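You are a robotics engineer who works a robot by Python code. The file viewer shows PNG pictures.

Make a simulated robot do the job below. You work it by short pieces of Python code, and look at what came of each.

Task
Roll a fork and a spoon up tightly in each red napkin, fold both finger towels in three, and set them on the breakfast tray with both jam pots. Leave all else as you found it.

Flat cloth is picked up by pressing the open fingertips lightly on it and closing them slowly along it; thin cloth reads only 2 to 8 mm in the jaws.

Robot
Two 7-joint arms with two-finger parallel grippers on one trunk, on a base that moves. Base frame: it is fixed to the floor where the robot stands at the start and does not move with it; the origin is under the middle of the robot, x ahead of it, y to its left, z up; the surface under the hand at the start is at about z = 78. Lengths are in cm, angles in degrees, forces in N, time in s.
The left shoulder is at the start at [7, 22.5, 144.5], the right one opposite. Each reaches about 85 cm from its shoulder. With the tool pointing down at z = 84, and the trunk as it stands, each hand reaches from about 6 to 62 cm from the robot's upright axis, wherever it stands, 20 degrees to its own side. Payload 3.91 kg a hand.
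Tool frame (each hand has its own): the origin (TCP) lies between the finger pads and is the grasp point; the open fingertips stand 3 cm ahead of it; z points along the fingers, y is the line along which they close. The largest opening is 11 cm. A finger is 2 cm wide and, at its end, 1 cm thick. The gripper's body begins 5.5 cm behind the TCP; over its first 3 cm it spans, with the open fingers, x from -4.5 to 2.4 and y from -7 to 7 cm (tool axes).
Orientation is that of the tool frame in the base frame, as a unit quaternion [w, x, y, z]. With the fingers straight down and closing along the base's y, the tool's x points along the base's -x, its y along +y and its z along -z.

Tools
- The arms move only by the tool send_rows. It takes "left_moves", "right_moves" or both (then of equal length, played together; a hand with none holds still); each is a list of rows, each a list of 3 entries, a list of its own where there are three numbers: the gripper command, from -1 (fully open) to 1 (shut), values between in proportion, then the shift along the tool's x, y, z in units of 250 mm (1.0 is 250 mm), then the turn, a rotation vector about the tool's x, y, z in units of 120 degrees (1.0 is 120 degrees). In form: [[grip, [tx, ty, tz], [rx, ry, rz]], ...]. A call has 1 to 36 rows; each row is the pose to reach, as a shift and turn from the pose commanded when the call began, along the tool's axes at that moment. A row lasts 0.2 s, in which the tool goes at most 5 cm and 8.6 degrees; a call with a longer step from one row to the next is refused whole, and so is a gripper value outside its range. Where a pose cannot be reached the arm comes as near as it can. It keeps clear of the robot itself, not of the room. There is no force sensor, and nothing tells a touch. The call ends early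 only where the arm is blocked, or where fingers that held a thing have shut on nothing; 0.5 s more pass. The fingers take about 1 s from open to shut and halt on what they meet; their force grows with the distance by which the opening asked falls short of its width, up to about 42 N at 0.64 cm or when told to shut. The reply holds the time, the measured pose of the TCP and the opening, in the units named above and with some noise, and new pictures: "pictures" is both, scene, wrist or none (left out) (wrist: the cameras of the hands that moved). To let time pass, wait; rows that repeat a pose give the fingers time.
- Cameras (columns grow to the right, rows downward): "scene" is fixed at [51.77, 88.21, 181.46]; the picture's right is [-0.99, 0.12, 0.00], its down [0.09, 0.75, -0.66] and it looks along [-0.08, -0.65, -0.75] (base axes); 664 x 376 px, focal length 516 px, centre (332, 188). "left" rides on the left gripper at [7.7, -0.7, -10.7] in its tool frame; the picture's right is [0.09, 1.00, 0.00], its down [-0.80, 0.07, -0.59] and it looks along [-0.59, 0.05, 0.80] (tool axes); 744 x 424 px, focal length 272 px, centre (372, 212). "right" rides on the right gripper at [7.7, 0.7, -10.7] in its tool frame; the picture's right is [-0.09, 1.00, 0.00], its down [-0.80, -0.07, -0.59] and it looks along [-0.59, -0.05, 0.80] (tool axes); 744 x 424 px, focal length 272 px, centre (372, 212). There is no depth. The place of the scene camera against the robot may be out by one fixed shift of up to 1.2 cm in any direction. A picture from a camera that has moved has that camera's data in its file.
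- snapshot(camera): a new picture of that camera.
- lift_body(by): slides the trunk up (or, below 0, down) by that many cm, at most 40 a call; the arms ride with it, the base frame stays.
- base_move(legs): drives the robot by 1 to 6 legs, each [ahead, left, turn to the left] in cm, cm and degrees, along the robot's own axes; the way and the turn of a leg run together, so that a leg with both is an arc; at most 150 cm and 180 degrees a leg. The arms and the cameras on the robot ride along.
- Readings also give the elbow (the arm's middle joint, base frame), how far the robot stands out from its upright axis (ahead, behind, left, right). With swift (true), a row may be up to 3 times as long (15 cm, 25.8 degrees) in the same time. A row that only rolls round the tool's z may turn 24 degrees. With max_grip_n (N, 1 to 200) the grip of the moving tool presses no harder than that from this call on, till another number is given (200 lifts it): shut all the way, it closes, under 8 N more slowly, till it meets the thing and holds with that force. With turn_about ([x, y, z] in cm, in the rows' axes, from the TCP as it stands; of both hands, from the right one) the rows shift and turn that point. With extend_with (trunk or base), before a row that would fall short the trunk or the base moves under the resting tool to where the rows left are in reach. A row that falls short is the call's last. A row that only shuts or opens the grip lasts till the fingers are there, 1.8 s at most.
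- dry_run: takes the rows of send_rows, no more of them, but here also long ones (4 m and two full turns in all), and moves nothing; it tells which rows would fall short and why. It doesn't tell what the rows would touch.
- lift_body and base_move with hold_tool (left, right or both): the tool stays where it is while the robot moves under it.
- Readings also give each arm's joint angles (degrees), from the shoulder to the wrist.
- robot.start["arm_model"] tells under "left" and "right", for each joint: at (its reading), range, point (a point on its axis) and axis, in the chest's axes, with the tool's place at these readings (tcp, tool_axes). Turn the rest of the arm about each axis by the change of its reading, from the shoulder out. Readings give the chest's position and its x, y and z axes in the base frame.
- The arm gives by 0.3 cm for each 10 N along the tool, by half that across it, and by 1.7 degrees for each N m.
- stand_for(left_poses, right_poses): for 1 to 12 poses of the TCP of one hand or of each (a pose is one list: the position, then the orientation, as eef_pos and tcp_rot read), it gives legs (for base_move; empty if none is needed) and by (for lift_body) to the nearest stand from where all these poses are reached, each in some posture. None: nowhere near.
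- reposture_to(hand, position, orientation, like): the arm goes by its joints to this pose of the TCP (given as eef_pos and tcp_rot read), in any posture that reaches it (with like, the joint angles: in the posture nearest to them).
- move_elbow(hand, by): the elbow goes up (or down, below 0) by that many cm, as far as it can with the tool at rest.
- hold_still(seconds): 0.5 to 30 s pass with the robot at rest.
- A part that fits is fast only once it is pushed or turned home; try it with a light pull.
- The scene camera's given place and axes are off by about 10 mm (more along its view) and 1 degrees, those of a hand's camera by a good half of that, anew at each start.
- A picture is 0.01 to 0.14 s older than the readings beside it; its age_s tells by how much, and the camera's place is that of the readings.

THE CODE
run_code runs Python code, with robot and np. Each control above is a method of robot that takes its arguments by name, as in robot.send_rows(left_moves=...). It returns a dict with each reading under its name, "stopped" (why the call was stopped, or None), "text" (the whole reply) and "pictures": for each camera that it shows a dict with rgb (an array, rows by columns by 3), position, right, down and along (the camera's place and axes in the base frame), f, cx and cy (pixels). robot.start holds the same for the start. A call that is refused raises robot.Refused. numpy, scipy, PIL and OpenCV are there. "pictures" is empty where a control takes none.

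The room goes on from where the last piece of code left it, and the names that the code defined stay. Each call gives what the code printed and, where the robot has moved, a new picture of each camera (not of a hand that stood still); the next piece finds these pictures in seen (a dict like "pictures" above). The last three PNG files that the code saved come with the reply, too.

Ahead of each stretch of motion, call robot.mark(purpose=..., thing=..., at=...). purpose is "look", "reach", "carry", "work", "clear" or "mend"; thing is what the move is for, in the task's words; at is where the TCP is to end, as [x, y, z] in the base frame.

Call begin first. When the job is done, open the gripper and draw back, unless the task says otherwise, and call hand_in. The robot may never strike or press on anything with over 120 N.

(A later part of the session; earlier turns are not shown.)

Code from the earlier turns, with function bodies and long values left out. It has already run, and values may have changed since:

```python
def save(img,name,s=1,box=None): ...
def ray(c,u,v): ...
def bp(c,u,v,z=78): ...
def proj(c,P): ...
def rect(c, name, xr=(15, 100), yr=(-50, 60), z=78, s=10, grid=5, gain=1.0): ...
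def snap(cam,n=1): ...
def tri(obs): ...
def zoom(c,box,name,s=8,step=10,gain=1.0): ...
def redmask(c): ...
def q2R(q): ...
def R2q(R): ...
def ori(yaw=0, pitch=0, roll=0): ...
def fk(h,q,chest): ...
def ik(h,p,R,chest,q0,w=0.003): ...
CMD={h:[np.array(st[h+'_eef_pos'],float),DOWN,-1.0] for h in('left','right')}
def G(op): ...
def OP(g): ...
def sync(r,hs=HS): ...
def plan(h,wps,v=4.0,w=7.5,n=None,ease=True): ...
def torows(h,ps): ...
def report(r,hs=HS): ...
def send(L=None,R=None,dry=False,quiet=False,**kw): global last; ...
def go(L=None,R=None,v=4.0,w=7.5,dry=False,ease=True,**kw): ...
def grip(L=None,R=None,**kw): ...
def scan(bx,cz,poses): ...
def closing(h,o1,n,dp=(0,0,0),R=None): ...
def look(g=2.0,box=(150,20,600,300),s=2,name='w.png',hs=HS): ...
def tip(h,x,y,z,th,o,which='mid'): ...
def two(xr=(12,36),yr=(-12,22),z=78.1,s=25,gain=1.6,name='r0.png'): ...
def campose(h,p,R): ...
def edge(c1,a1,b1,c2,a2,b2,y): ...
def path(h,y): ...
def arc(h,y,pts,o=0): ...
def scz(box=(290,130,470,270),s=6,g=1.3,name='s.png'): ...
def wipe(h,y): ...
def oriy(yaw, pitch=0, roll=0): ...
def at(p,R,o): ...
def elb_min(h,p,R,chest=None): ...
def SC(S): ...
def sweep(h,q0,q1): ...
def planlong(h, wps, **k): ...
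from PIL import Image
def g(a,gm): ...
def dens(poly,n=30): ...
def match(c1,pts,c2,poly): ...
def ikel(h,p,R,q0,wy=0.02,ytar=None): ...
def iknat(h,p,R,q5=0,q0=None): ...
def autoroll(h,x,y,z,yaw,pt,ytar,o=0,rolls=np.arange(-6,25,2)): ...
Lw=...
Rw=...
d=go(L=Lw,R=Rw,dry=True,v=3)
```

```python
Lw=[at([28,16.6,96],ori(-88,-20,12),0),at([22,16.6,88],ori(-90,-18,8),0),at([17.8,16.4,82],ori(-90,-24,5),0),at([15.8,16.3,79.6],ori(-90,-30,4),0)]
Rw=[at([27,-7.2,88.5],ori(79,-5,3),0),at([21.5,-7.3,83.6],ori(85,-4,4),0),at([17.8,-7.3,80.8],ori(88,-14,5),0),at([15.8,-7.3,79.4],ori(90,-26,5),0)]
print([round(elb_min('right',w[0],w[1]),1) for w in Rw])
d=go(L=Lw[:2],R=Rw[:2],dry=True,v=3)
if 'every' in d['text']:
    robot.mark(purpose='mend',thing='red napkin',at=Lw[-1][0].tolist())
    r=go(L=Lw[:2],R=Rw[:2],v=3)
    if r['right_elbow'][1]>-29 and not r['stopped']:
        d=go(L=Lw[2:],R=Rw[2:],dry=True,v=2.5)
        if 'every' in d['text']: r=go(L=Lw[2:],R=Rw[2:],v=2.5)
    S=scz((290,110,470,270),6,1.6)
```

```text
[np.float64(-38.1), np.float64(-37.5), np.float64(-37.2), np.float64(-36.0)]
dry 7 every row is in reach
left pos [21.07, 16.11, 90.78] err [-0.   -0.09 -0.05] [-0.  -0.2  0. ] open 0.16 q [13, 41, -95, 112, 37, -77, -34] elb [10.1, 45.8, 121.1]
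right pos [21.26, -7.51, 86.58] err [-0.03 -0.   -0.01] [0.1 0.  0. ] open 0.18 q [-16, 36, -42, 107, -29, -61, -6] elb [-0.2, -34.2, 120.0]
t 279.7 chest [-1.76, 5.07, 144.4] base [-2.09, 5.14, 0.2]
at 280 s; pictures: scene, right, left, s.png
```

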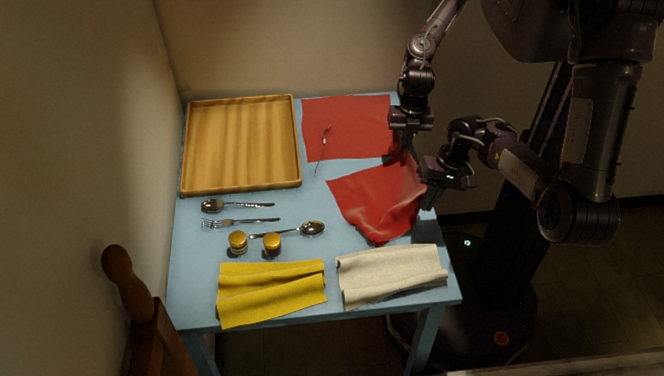

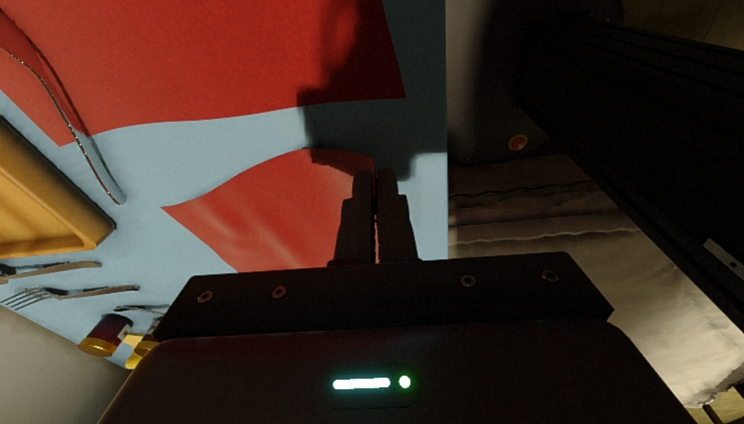

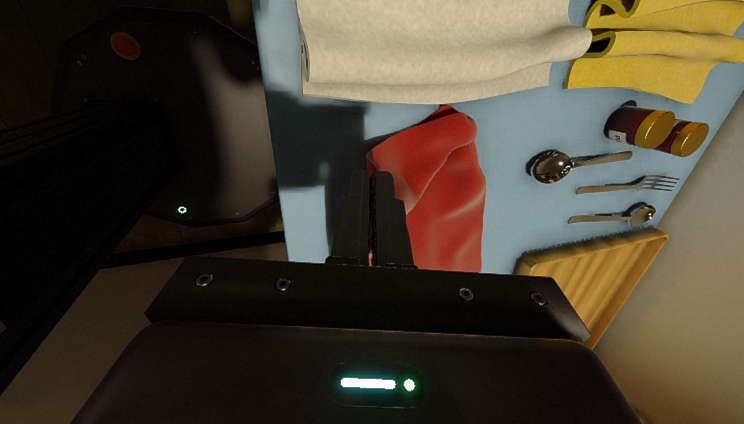

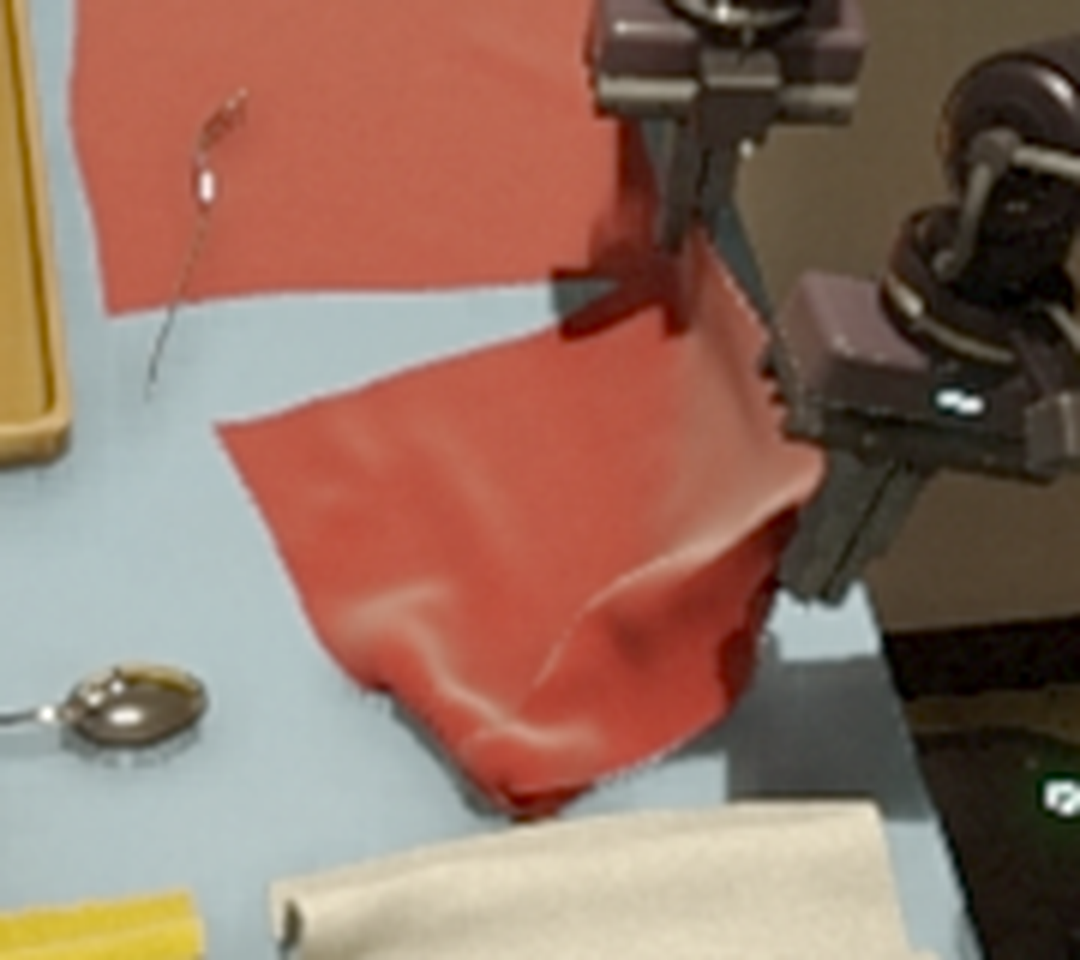

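```python
chest=np.array(r['chest position']); qR=np.array(r['right_joint angles'])
for yt in (-34,-30,-26,-22,-18):
    q,e,el=ikel('right',CMD['right'][0],CMD['right'][1],qR,0.05,yt); print(yt,np.round(q),round(e,2),np.round(el,1))
Ll=snap('left',3); Rr=snap('right',3); S=snap('scene',3)
c=dict(Ll); c['rgb']=g(Ll['rgb'],1.8); zoom(c,(330,70,530,280),'l.png',s=5)
c=SC(S); c['rgb']=g(S['rgb'],1.5); rect(c,'s.png',(10,55),(-15,28),78,20,5);
```

```text
-34 [-15.  36. -42. 106. -30. -61.  -6.] 0.0 [-1.000e-01 -3.400e+01  1.199e+02]
-30 [-26.  27. -30. 107. -19. -64. -28.] 0.0 [ -5.4 -30.  119.1]
-26 [-32.  18. -24. 107.  -7. -66. -48.] 0.0 [ -8.6 -26.  119. ]
-22 [-35.  10. -21. 107.   4. -66. -67.] 0.0 [-10.7 -22.  119.1]
-18 [-37.   2. -18. 107.  15. -65. -83.] 0.0 [-11.8 -18.  119.4]
at 280 s; pictures: l.png, s.png
```

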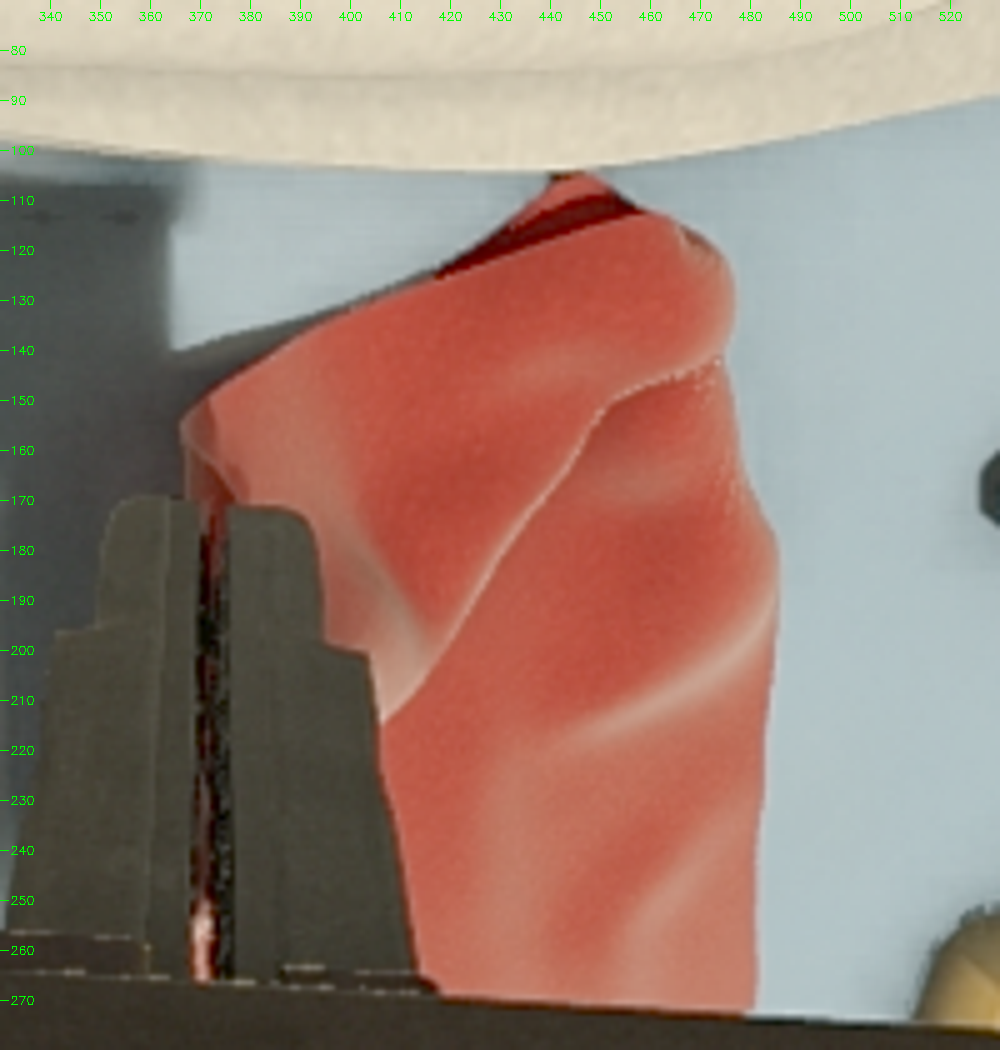

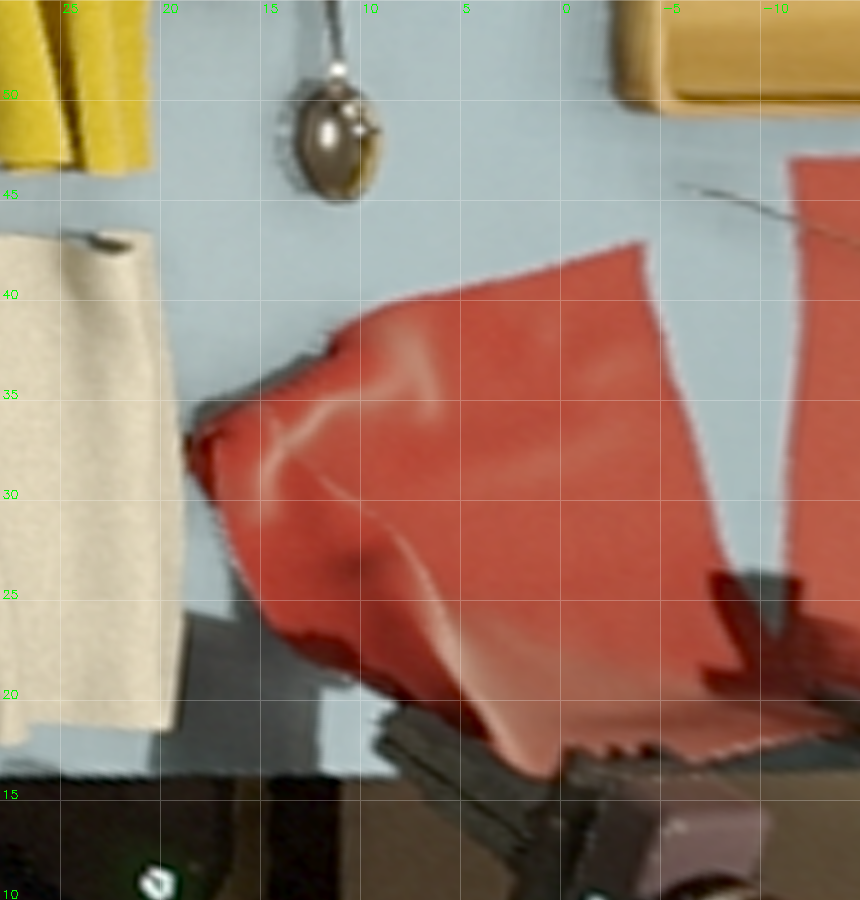

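```python
c=dict(Rr); c['rgb']=g(Rr['rgb'],2.6); zoom(c,(440,0,744,300),'r.png',s=3,step=20)
c=dict(Ll); c['rgb']=g(Ll['rgb'],2.6); zoom(c,(0,0,320,300),'l.png',s=3,step=20)
c=dict(S); c['rgb']=g(S['rgb'],2.4); zoom(c,(340,200,664,376),'s.png',s=3,step=20)
print(Rr['position'],Ll['position'])
```

```text
[ 19.15 -15.87  96.7 ] [ 17.03  22.49 101.66]
at 280 s; pictures: r.png, l.png, s.png
```

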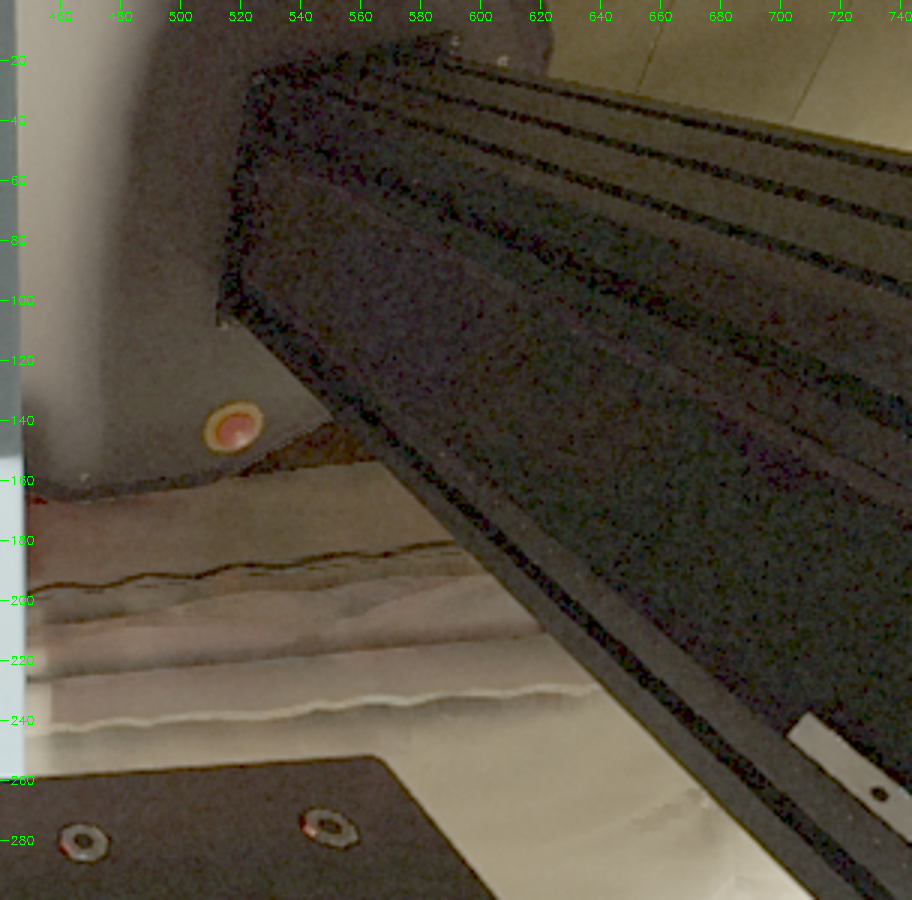

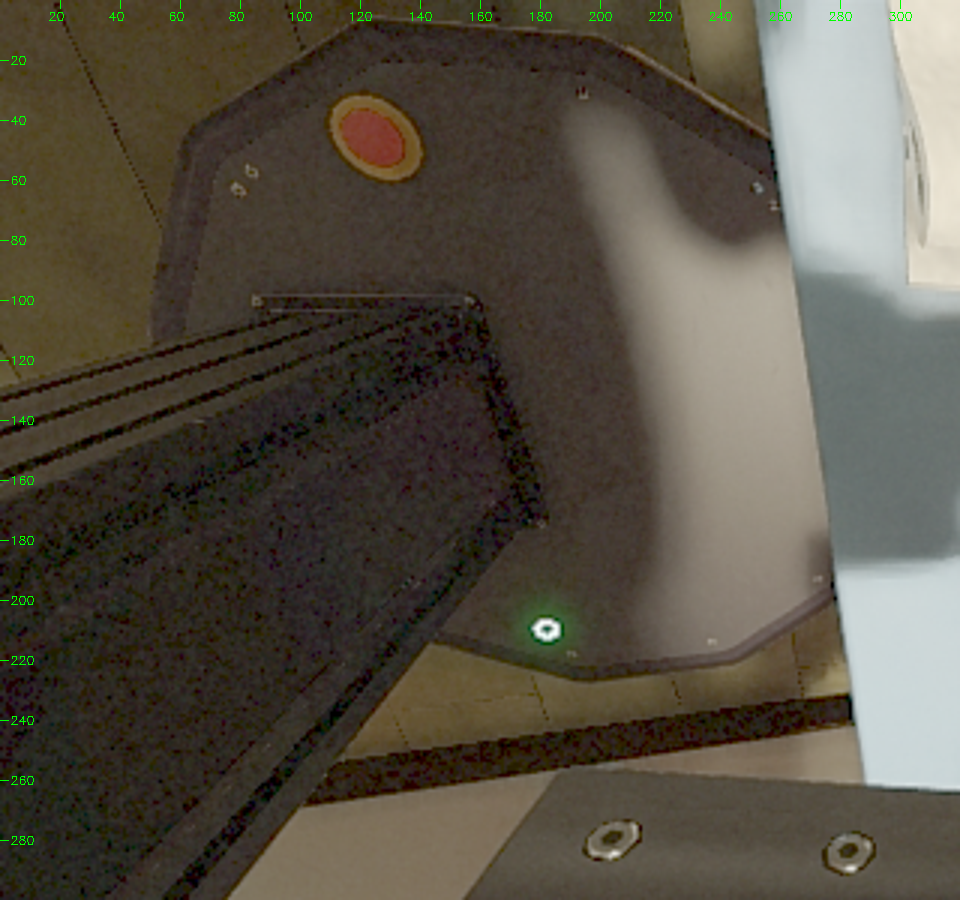

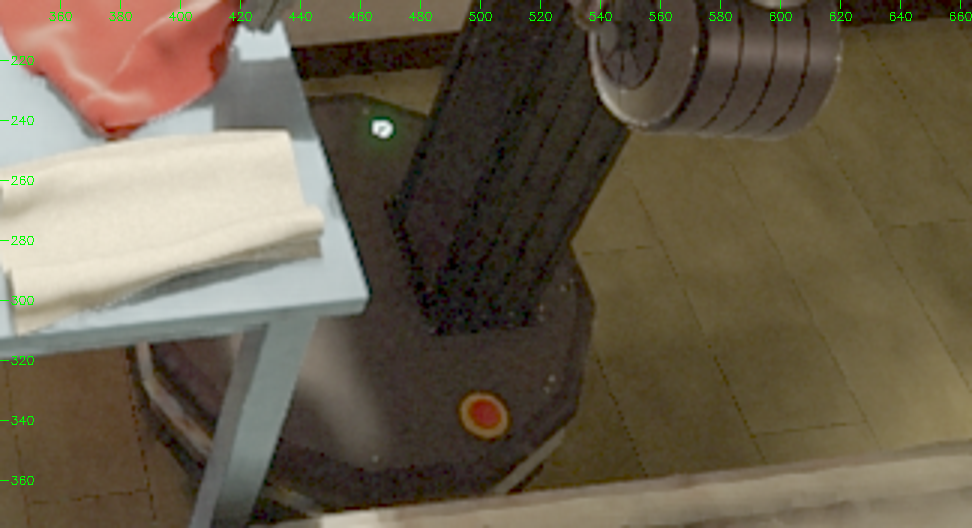

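```python
for z in (0,10,20,30): print(z,np.round(bp(Rr,550,155,z),1),np.round(bp(Rr,520,190,z),1),np.round(bp(Rr,520,238,z+25),1))
for z in (30,40,50,60): print(z,np.round(bp(S,560,358,z),1),np.round(bp(S,460,372,z),1))
for z in (20,25,30): print('base',z,np.round(bp(Ll,160,9,z),1),np.round(bp(Rr,470,167,z),1))
for z in (0,): print('leg',np.round(bp(S,415,376,20),1))
```

```text
0 [-33.4  47.2   0. ] [-25.1  62.9   0. ] [-17.2  65.1  25. ]
10 [-28.   40.7  10. ] [-20.5  54.7  10. ] [-12.2  53.8  35. ]
20 [-22.5  34.1  20. ] [-16.   46.6  20. ] [-7.1 42.5 45. ]
30 [-17.1  27.6  30. ] [-11.4  38.4  30. ] [-2.  31.2 55. ]
30 [-24.3  32.3  30. ] [ 7. 33. 30.]
40 [-19.2  36.   40. ] [ 9.9 36.6 40. ]
50 [-14.2  39.7  50. ] [12.9 40.3 50. ]
60 [-9.2 43.4 60. ] [15.9 43.9 60. ]
base 20 [-3.  30.3 20. ] [ 0.9 35.  20. ]
base 25 [-1.8 29.8 25. ] [ 2.  31.7 25. ]
base 30 [-0.5 29.4 30. ] [ 3.2 28.3 30. ]
leg [18.5 28.9 20. ]
at 280 s; pictures: none, as the robot has not moved
```

```python
robot.mark(purpose='mend',thing='right elbow away from the wall',at=CMD['right'][0].tolist())
r=robot.move_elbow(hand='right',by=-1.0); last=r; report(r)
r=robot.base_move(legs=[[0,3,0]],hold_tool='both'); last=r; report(r); print(r['text'][-300:]); chest=np.array(r['chest position']); sync(r)
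print([round(elb_min('right',w[0],w[1]),1) for w in Rw])
```

```text
left pos [21.08, 16.11, 90.8] err [ 0.01 -0.09 -0.03] [-0.  -0.2  0. ] open 0.16 q [13, 41, -95, 112, 37, -77, -34] elb [10.1, 45.8, 121.0]
right pos [21.29, -7.45, 86.64] err [-0.    0.06  0.05] [0.1 0.  0. ] open 0.18 q [-23, 30, -33, 107, -23, -63, -20] elb [-3.8, -31.6, 119.4]
t 280.7 chest [-1.8, 5.07, 144.34] base [-2.09, 5.14, 0.2]
left pos [21.02, 16.2, 90.77] err [-0.05 -0.   -0.06] [-0.  -0.2  0. ] open 0.16 q [16, 35, -98, 110, 38, -80, -33] elb [11.8, 46.4, 119.7]
right pos [21.26, -7.38, 86.67] err [-0.03  0.13  0.08] [ 0.  -0.1  0. ] open 0.18 q [-26, 32, -28, 108, -28, -60, -19] elb [-4.7, -29.7, 120.4]
t 281.9 chest [-1.82, 8.26, 144.34] base [-2.18, 8.06, 0.3]
1, -27.5, -60.4, -19.1]
right_elbow: [-4.7, -29.7, 120.4]
trunk travel left (down, up): [-93.9, 0.1]
robot x, y, heading: [-2.18, 8.06, 0.3]
stands out: [29.0, 26.0, 45.0, 45.0]
chest position: [-1.82, 8.26, 144.34]
chest axes: [[1.0, 0.0024, -0.0014], [-0.0024, 1.0, -0.0011], [0.0014, 0.0011, 1.0]]
[np.float64(-36.8), np.float64(-36.2), np.float64(-35.9), np.float64(-34.7)]
at 282 s; pictures: scene
```

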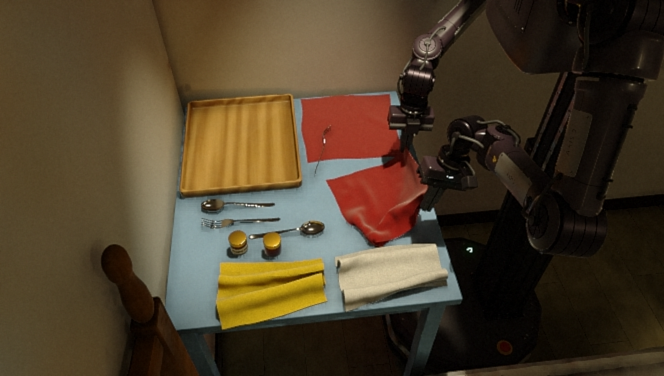

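```python
Lw=[at([17.8,16.8,82.5],ori(-90,-24,5),0),at([15.6,17,79.4],ori(-90,-32,4),0)]
Rw=[at([17.8,-7.3,80.8],ori(82,-14,2),0),at([15.6,-7.3,79.3],ori(82,-28,0),0)]
print([round(elb_min('right',w[0],w[1]),1) for w in Rw])
d=go(L=Lw,R=Rw,dry=True,v=2.5)
if 'every' in d['text']:
    robot.mark(purpose='mend',thing='red napkin',at=Lw[-1][0].tolist())
    r=go(L=Lw,R=Rw,v=2.5)
    robot.mark(purpose='clear',thing='red napkin',at=Lw[-1][0].tolist())
    r=grip(L=2.4,R=2.4)
    S=scz((290,110,470,270),6,1.6); look(2.0,(200,60,600,290),2.5)
```

```text
[np.float64(-35.3), np.float64(-33.5)]
dry 6 every row is in reach
left pos [13.99, 16.9, 81.96] err [-0.02  0.08  0.02] [-0.   0.2  0. ] open 0.16 q [16, 23, -126, 85, 66, -63, -27] elb [11.6, 40.9, 116.9]
right pos [14.22, -7.34, 81.91] err [ 0.03 -0.04 -0.04] [0.2 0.1 0.1] open 0.18 q [-26, 37, -65, 96, 43, -33, -43] elb [-4.9, -31.2, 121.4]
t 284.7 chest [-1.92, 8.02, 144.34] base [-1.58, 8.14, 0.1]
left pos [14.05, 16.86, 81.9] err [ 0.04  0.04 -0.04] [ 0.  -0.2  0.1] open 2.38 q [16, 23, -126, 84, 66, -63, -28] elb [11.6, 40.8, 116.89]
right pos [14.25, -7.41, 81.93] err [ 0.06 -0.11 -0.02] [0.2 0.1 0.1] open 2.38 q [-26, 37, -65, 96, 43, -33, -43] elb [-4.9, -31.2, 121.49]
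t 285.5 chest [-1.92, 8.0, 144.34] base [-1.58, 8.14, 0.1]
at 286 s; pictures: scene, right, left, s.png, w.png
```

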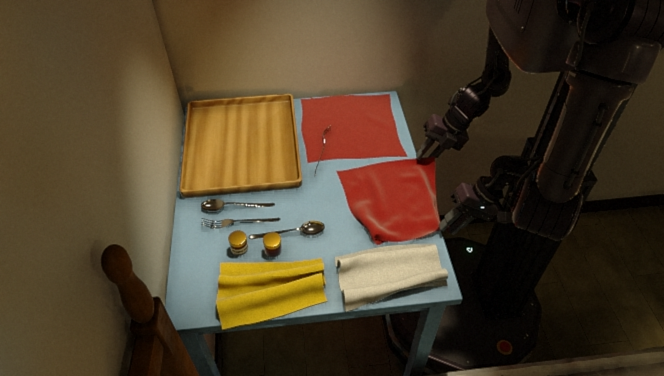

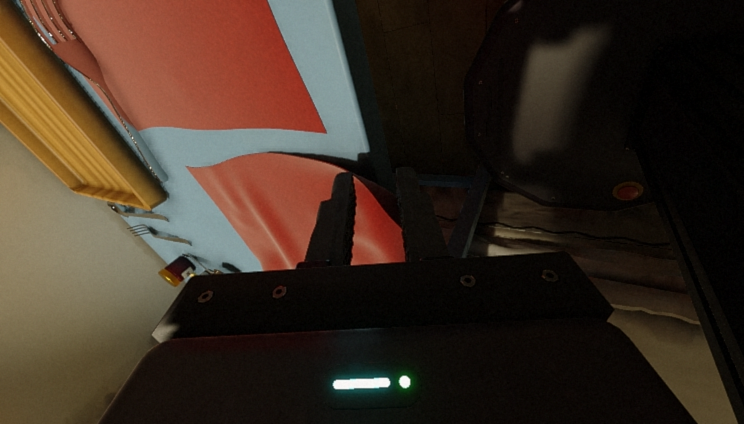

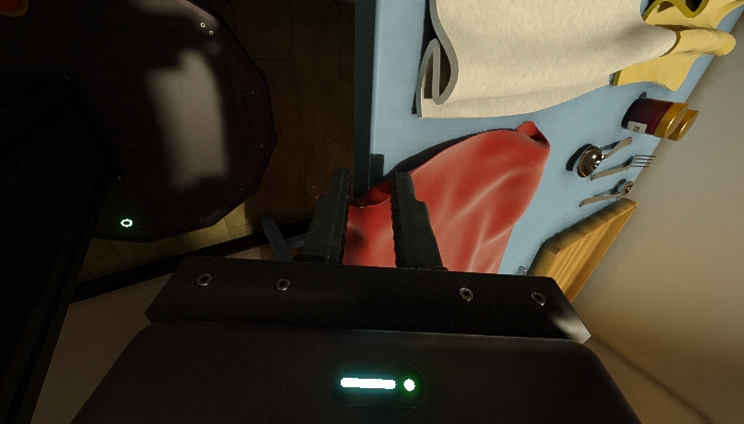

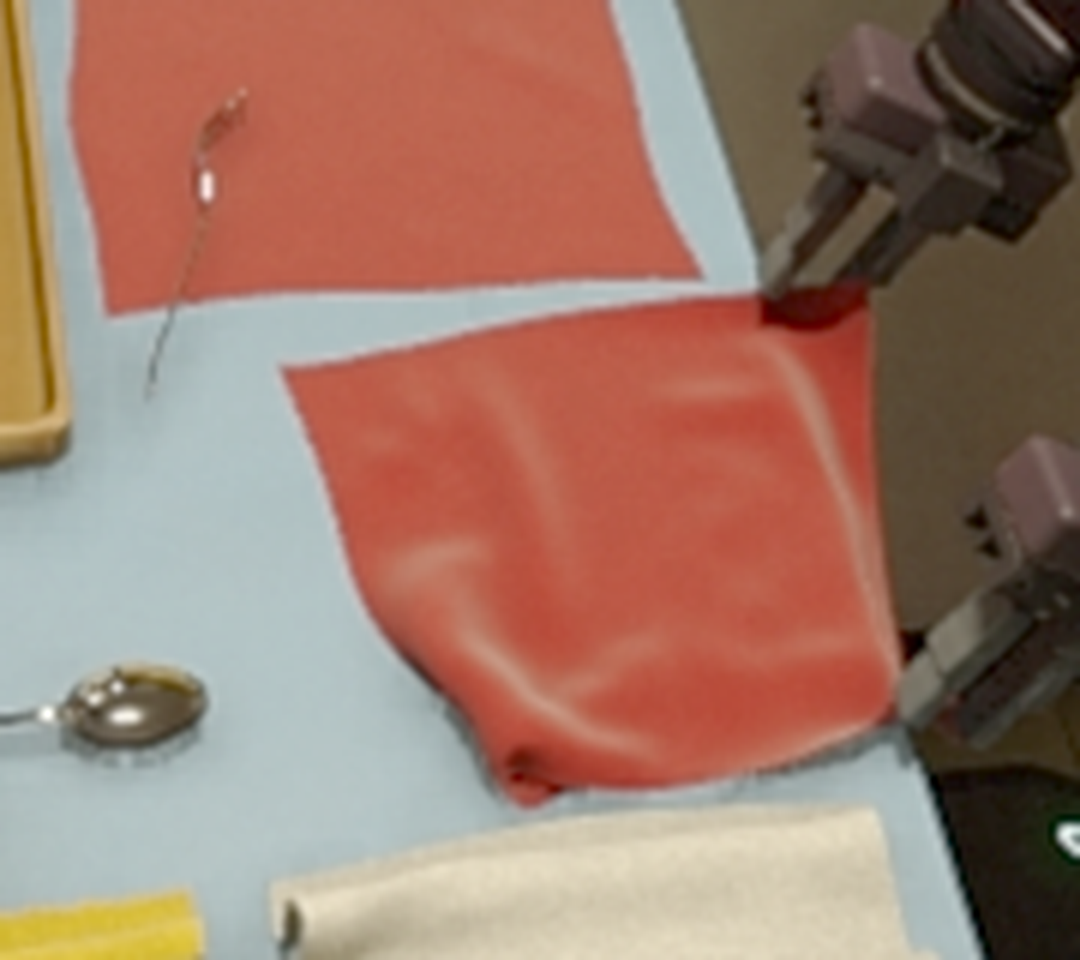

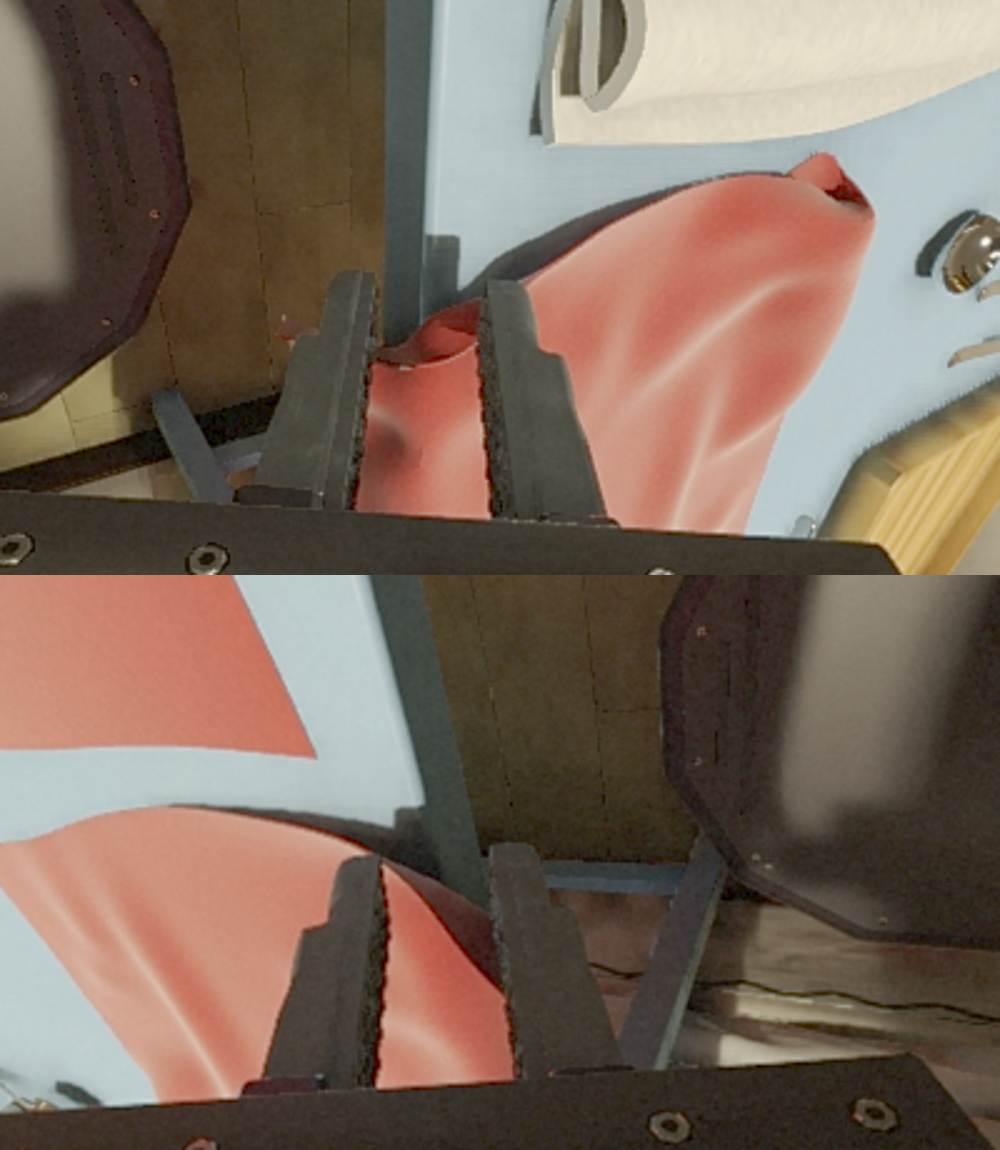

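```python
Lw=[at([14.5,18.5,82.5],ori(-90,-28,3),2.4),at([22,18,85],ori(-90,-12,0),1.5),at([31.5,16,83.5],ori(-90,0,0),0)]
Rw=[at([14.5,-8.6,82.5],ori(80,-24,0),2.4),at([24,-6.5,85],ori(76,-8,0),1.5),at([36,-4,83.5],ori(70,0,0),0)]
print([round(elb_min('right',w[0],w[1]),1) for w in Rw])
d=go(L=Lw,R=Rw,dry=True,v=3.5)
if 'every' in d['text']:
    robot.mark(purpose='mend',thing='red napkin',at=Lw[-1][0].tolist())
    r=go(L=Lw,R=Rw,v=3.5)
    S=snap('scene',3); Ll=snap('left',3); Rr=snap('right',3)
    c=dict(Ll); c['rgb']=g(Ll['rgb'],1.6); zoom(c,(260,20,500,260),'l.png',s=4)
    c=SC(S); c['rgb']=g(S['rgb'],1.5); rect(c,'s.png',(8,55),(-28,28),78,18,5);
```

```text
[np.float64(-36.2), np.float64(-35.3), np.float64(-29.3)]
dry 9 every row is in reach
left pos [31.47, 16.02, 86.53] err [-0.03  0.02  0.03] [ 0.  -0.  -0.3] open 0.0 q [-1, 15, -33, 88, -47, -74, -10] elb [6.2, 37.3, 115.1]
right pos [36.07, -4.03, 86.46] err [ 0.07 -0.03 -0.04] [ 0.1  0.1 -0.2] open 0.0 q [-6, 7, -18, 86, -24, -78, -28] elb [4.0, -17.4, 114.4]
t 288.3 chest [-1.61, 8.06, 144.33] base [-1.58, 8.15, 0.1]
at 288 s; pictures: scene, right, left, l.png, s.png
```

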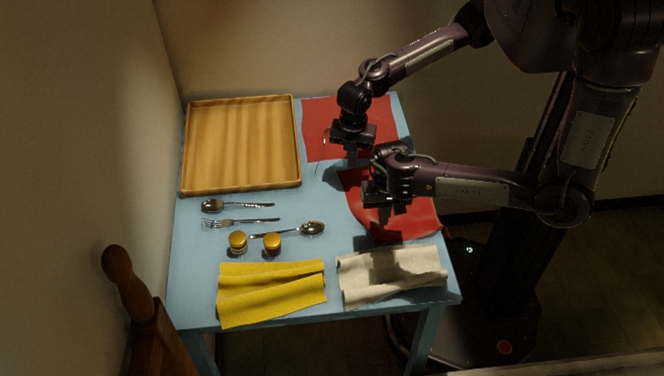

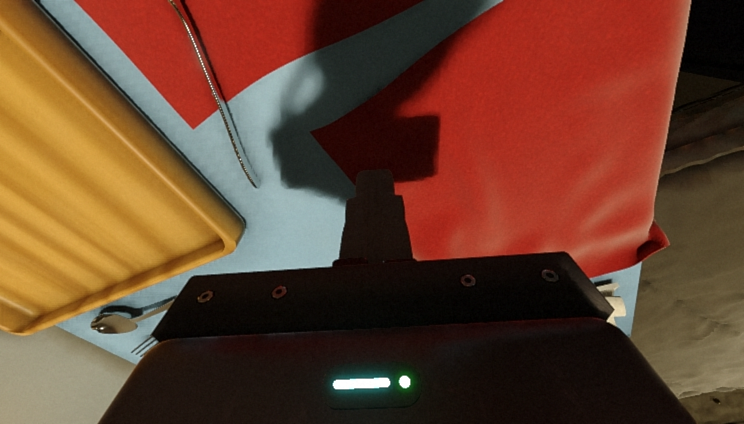

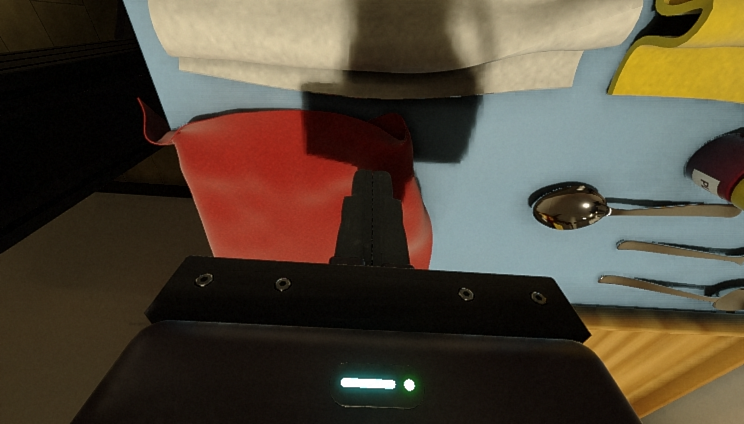

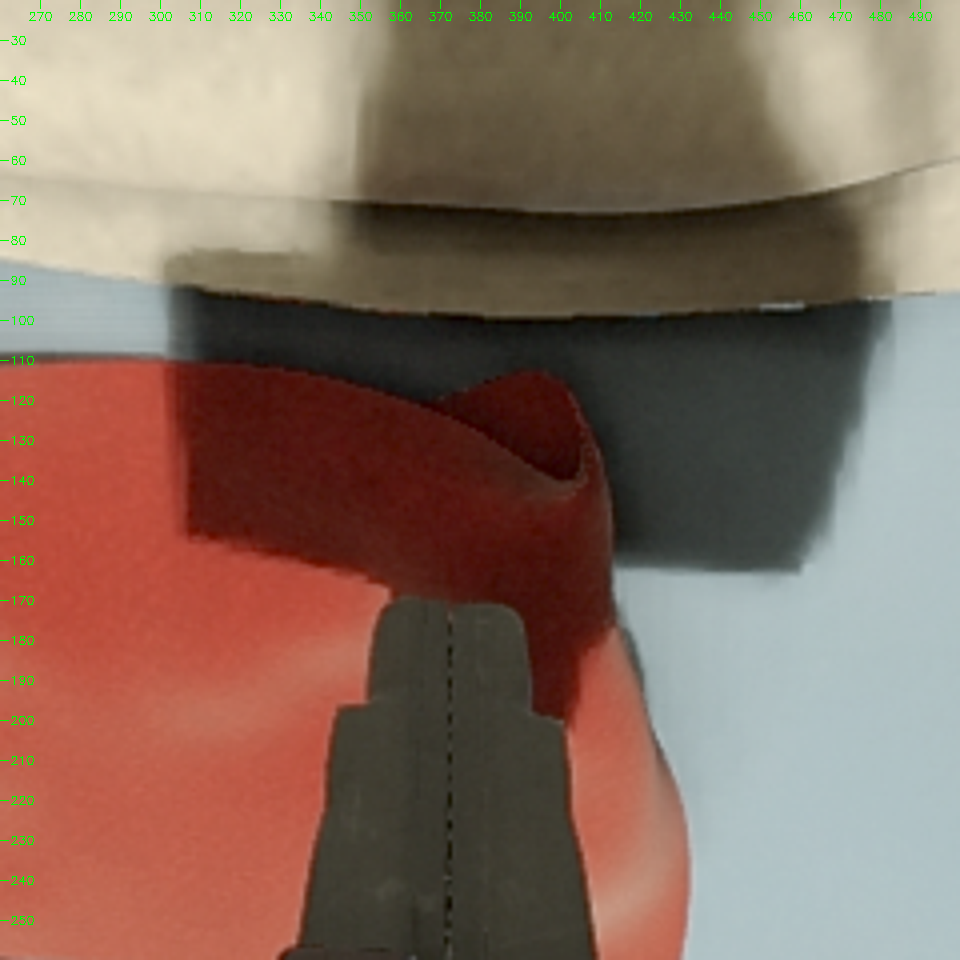

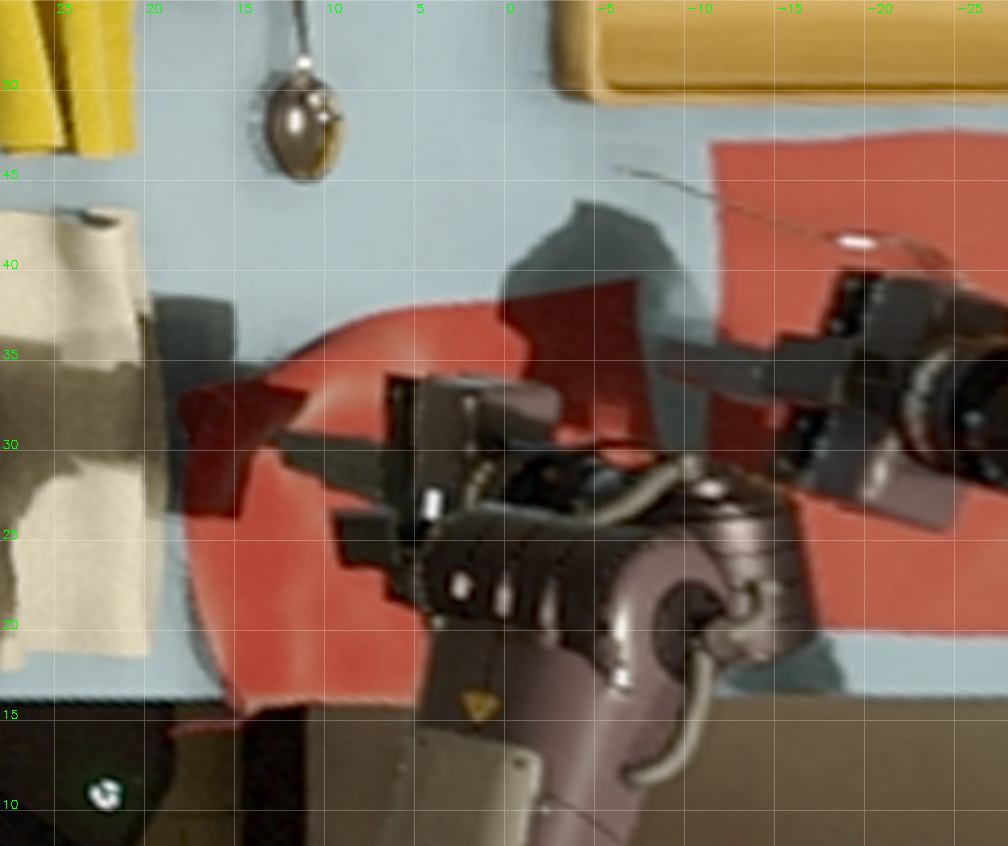

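```python
RLu=ori(-90); RRu=ori(70)
Lw=[((30.5,14.6,82.5),RLu,0),((30.5,14.6,81.05),RLu,0,1.0),((31.2,14.7,81.05),RLu,0,0.7),((33.1,15.0,81.05),RLu,0,1.0),((33.1,15.0,84.5),RLu,0,2.5)]
Rw=[((36,-4.5,82.4),RRu,0),((36,-4.5,80.92),RRu,0,1.0),((36.7,-4.7,80.92),RRu,0,0.7),((38.5,-5.3,80.92),RRu,0,1.0),((38.5,-5.3,84.5),RRu,0,2.5)]
robot.mark(purpose='mend',thing='red napkin',at=[33.1,15,81.05])
r=go(L=Lw,R=Rw,v=3)
S=snap('scene',3); Ll=snap('left',3); Rr=snap('right',3)
c=dict(Ll); c['rgb']=g(Ll['rgb'],1.5); a=rect(c,None,(8,50),(-14,24),78,18,5)
c=dict(Rr); c['rgb']=g(Rr['rgb'],1.5); b=rect(c,None,(8,50),(-14,24),78,18,5)
Image.fromarray(np.hstack([a,b])).save('w.png')
```

```text
left pos [33.09, 15.07, 84.52] err [-0.01  0.07  0.02] [ 0.  -0.2 -0.3] open 0.0 q [4, 14, -38, 80, -43, -70, -11] elb [8.7, 36.8, 115.2]
right pos [38.55, -5.41, 84.43] err [ 0.05 -0.11 -0.07] [ 0.2 -0.  -0.2] open 0.0 q [0, 7, -17, 78, -25, -74, -28] elb [6.71, -17.5, 114.5]
t 290.5 chest [-1.7, 8.06, 144.33] base [-1.58, 8.14, 0.1]
at 290 s; pictures: scene, right, left, w.png
```

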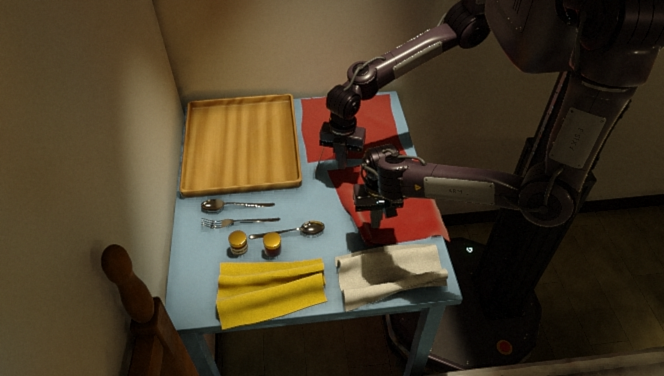

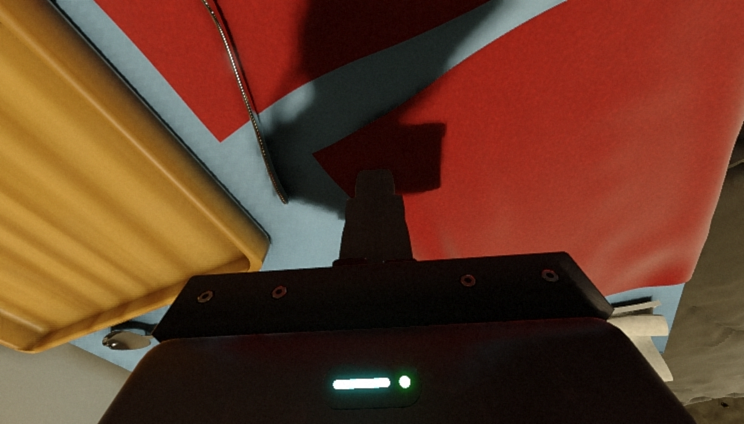

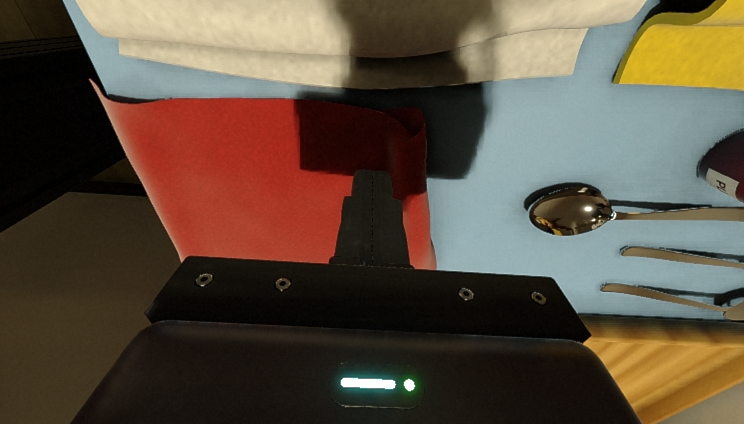

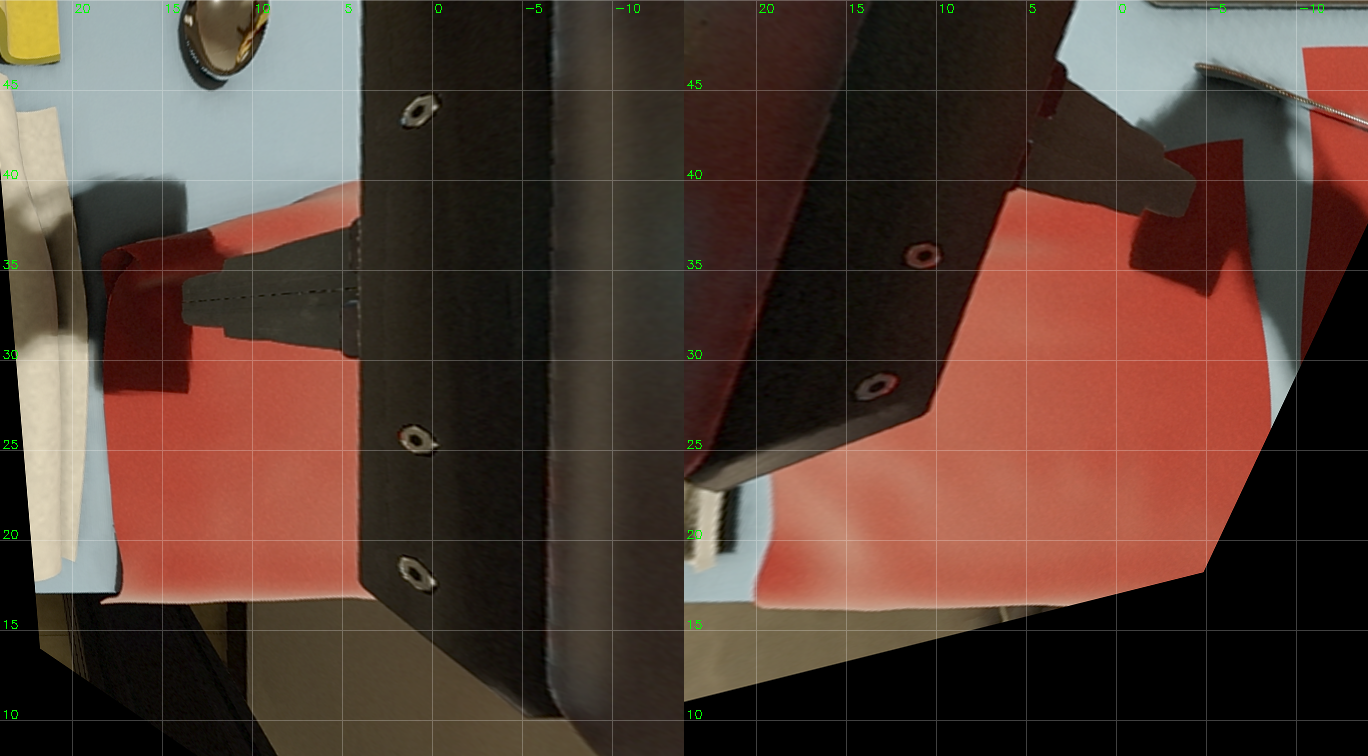

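```python
Lw=[((42,14,89),ori(-45),1.5),((53,12.2,87),ori(7),2.6)]
Rw=[at([37,-12,84],ori(70,12),0),at([36,-19,81.5],ori(72,26),0)]
print([round(elb_min('right',w[0],w[1]),1) for w in Rw])
d=go(L=Lw,R=Rw,dry=True)
if 'every' in d['text']:
    robot.mark(purpose='reach',thing='fork and spoon',at=Rw[-1][0].tolist())
    r=go(L=Lw,R=Rw)
    S=snap('scene',3); Ll=snap('left',3); Rr=snap('right',3)
    c=dict(Rr); c['rgb']=g(Rr['rgb'],1.5); zoom(c,(200,40,460,300),'r.png',s=4)
    c=SC(S); c['rgb']=g(S['rgb'],1.5); rect(c,'s.png',(8,55),(-30,24),78,18,5);
```

```text
[np.float64(-31.5), np.float64(-29.3)]
dry 14 every row is in reach
left pos [53.04, 12.17, 87.03] err [ 0.04 -0.03  0.03] [ 0.  -0.1 -0. ] open 2.39 q [31, -11, -19, 38, -2, -70, 30] elb [21.6, 24.4, 120.1]
right pos [37.42, -19.13, 84.13] err [ 0.1  -0.13 -0.07] [ 0.2 -0.1 -0.2] open 0.0 q [13, 4, 11, 56, -37, -96, -46] elb [13.5, -16.9, 115.6]
t 294.4 chest [-1.45, 7.92, 144.33] base [-1.58, 8.14, 0.1]
at 294 s; pictures: scene, right, left, r.png, s.png
```

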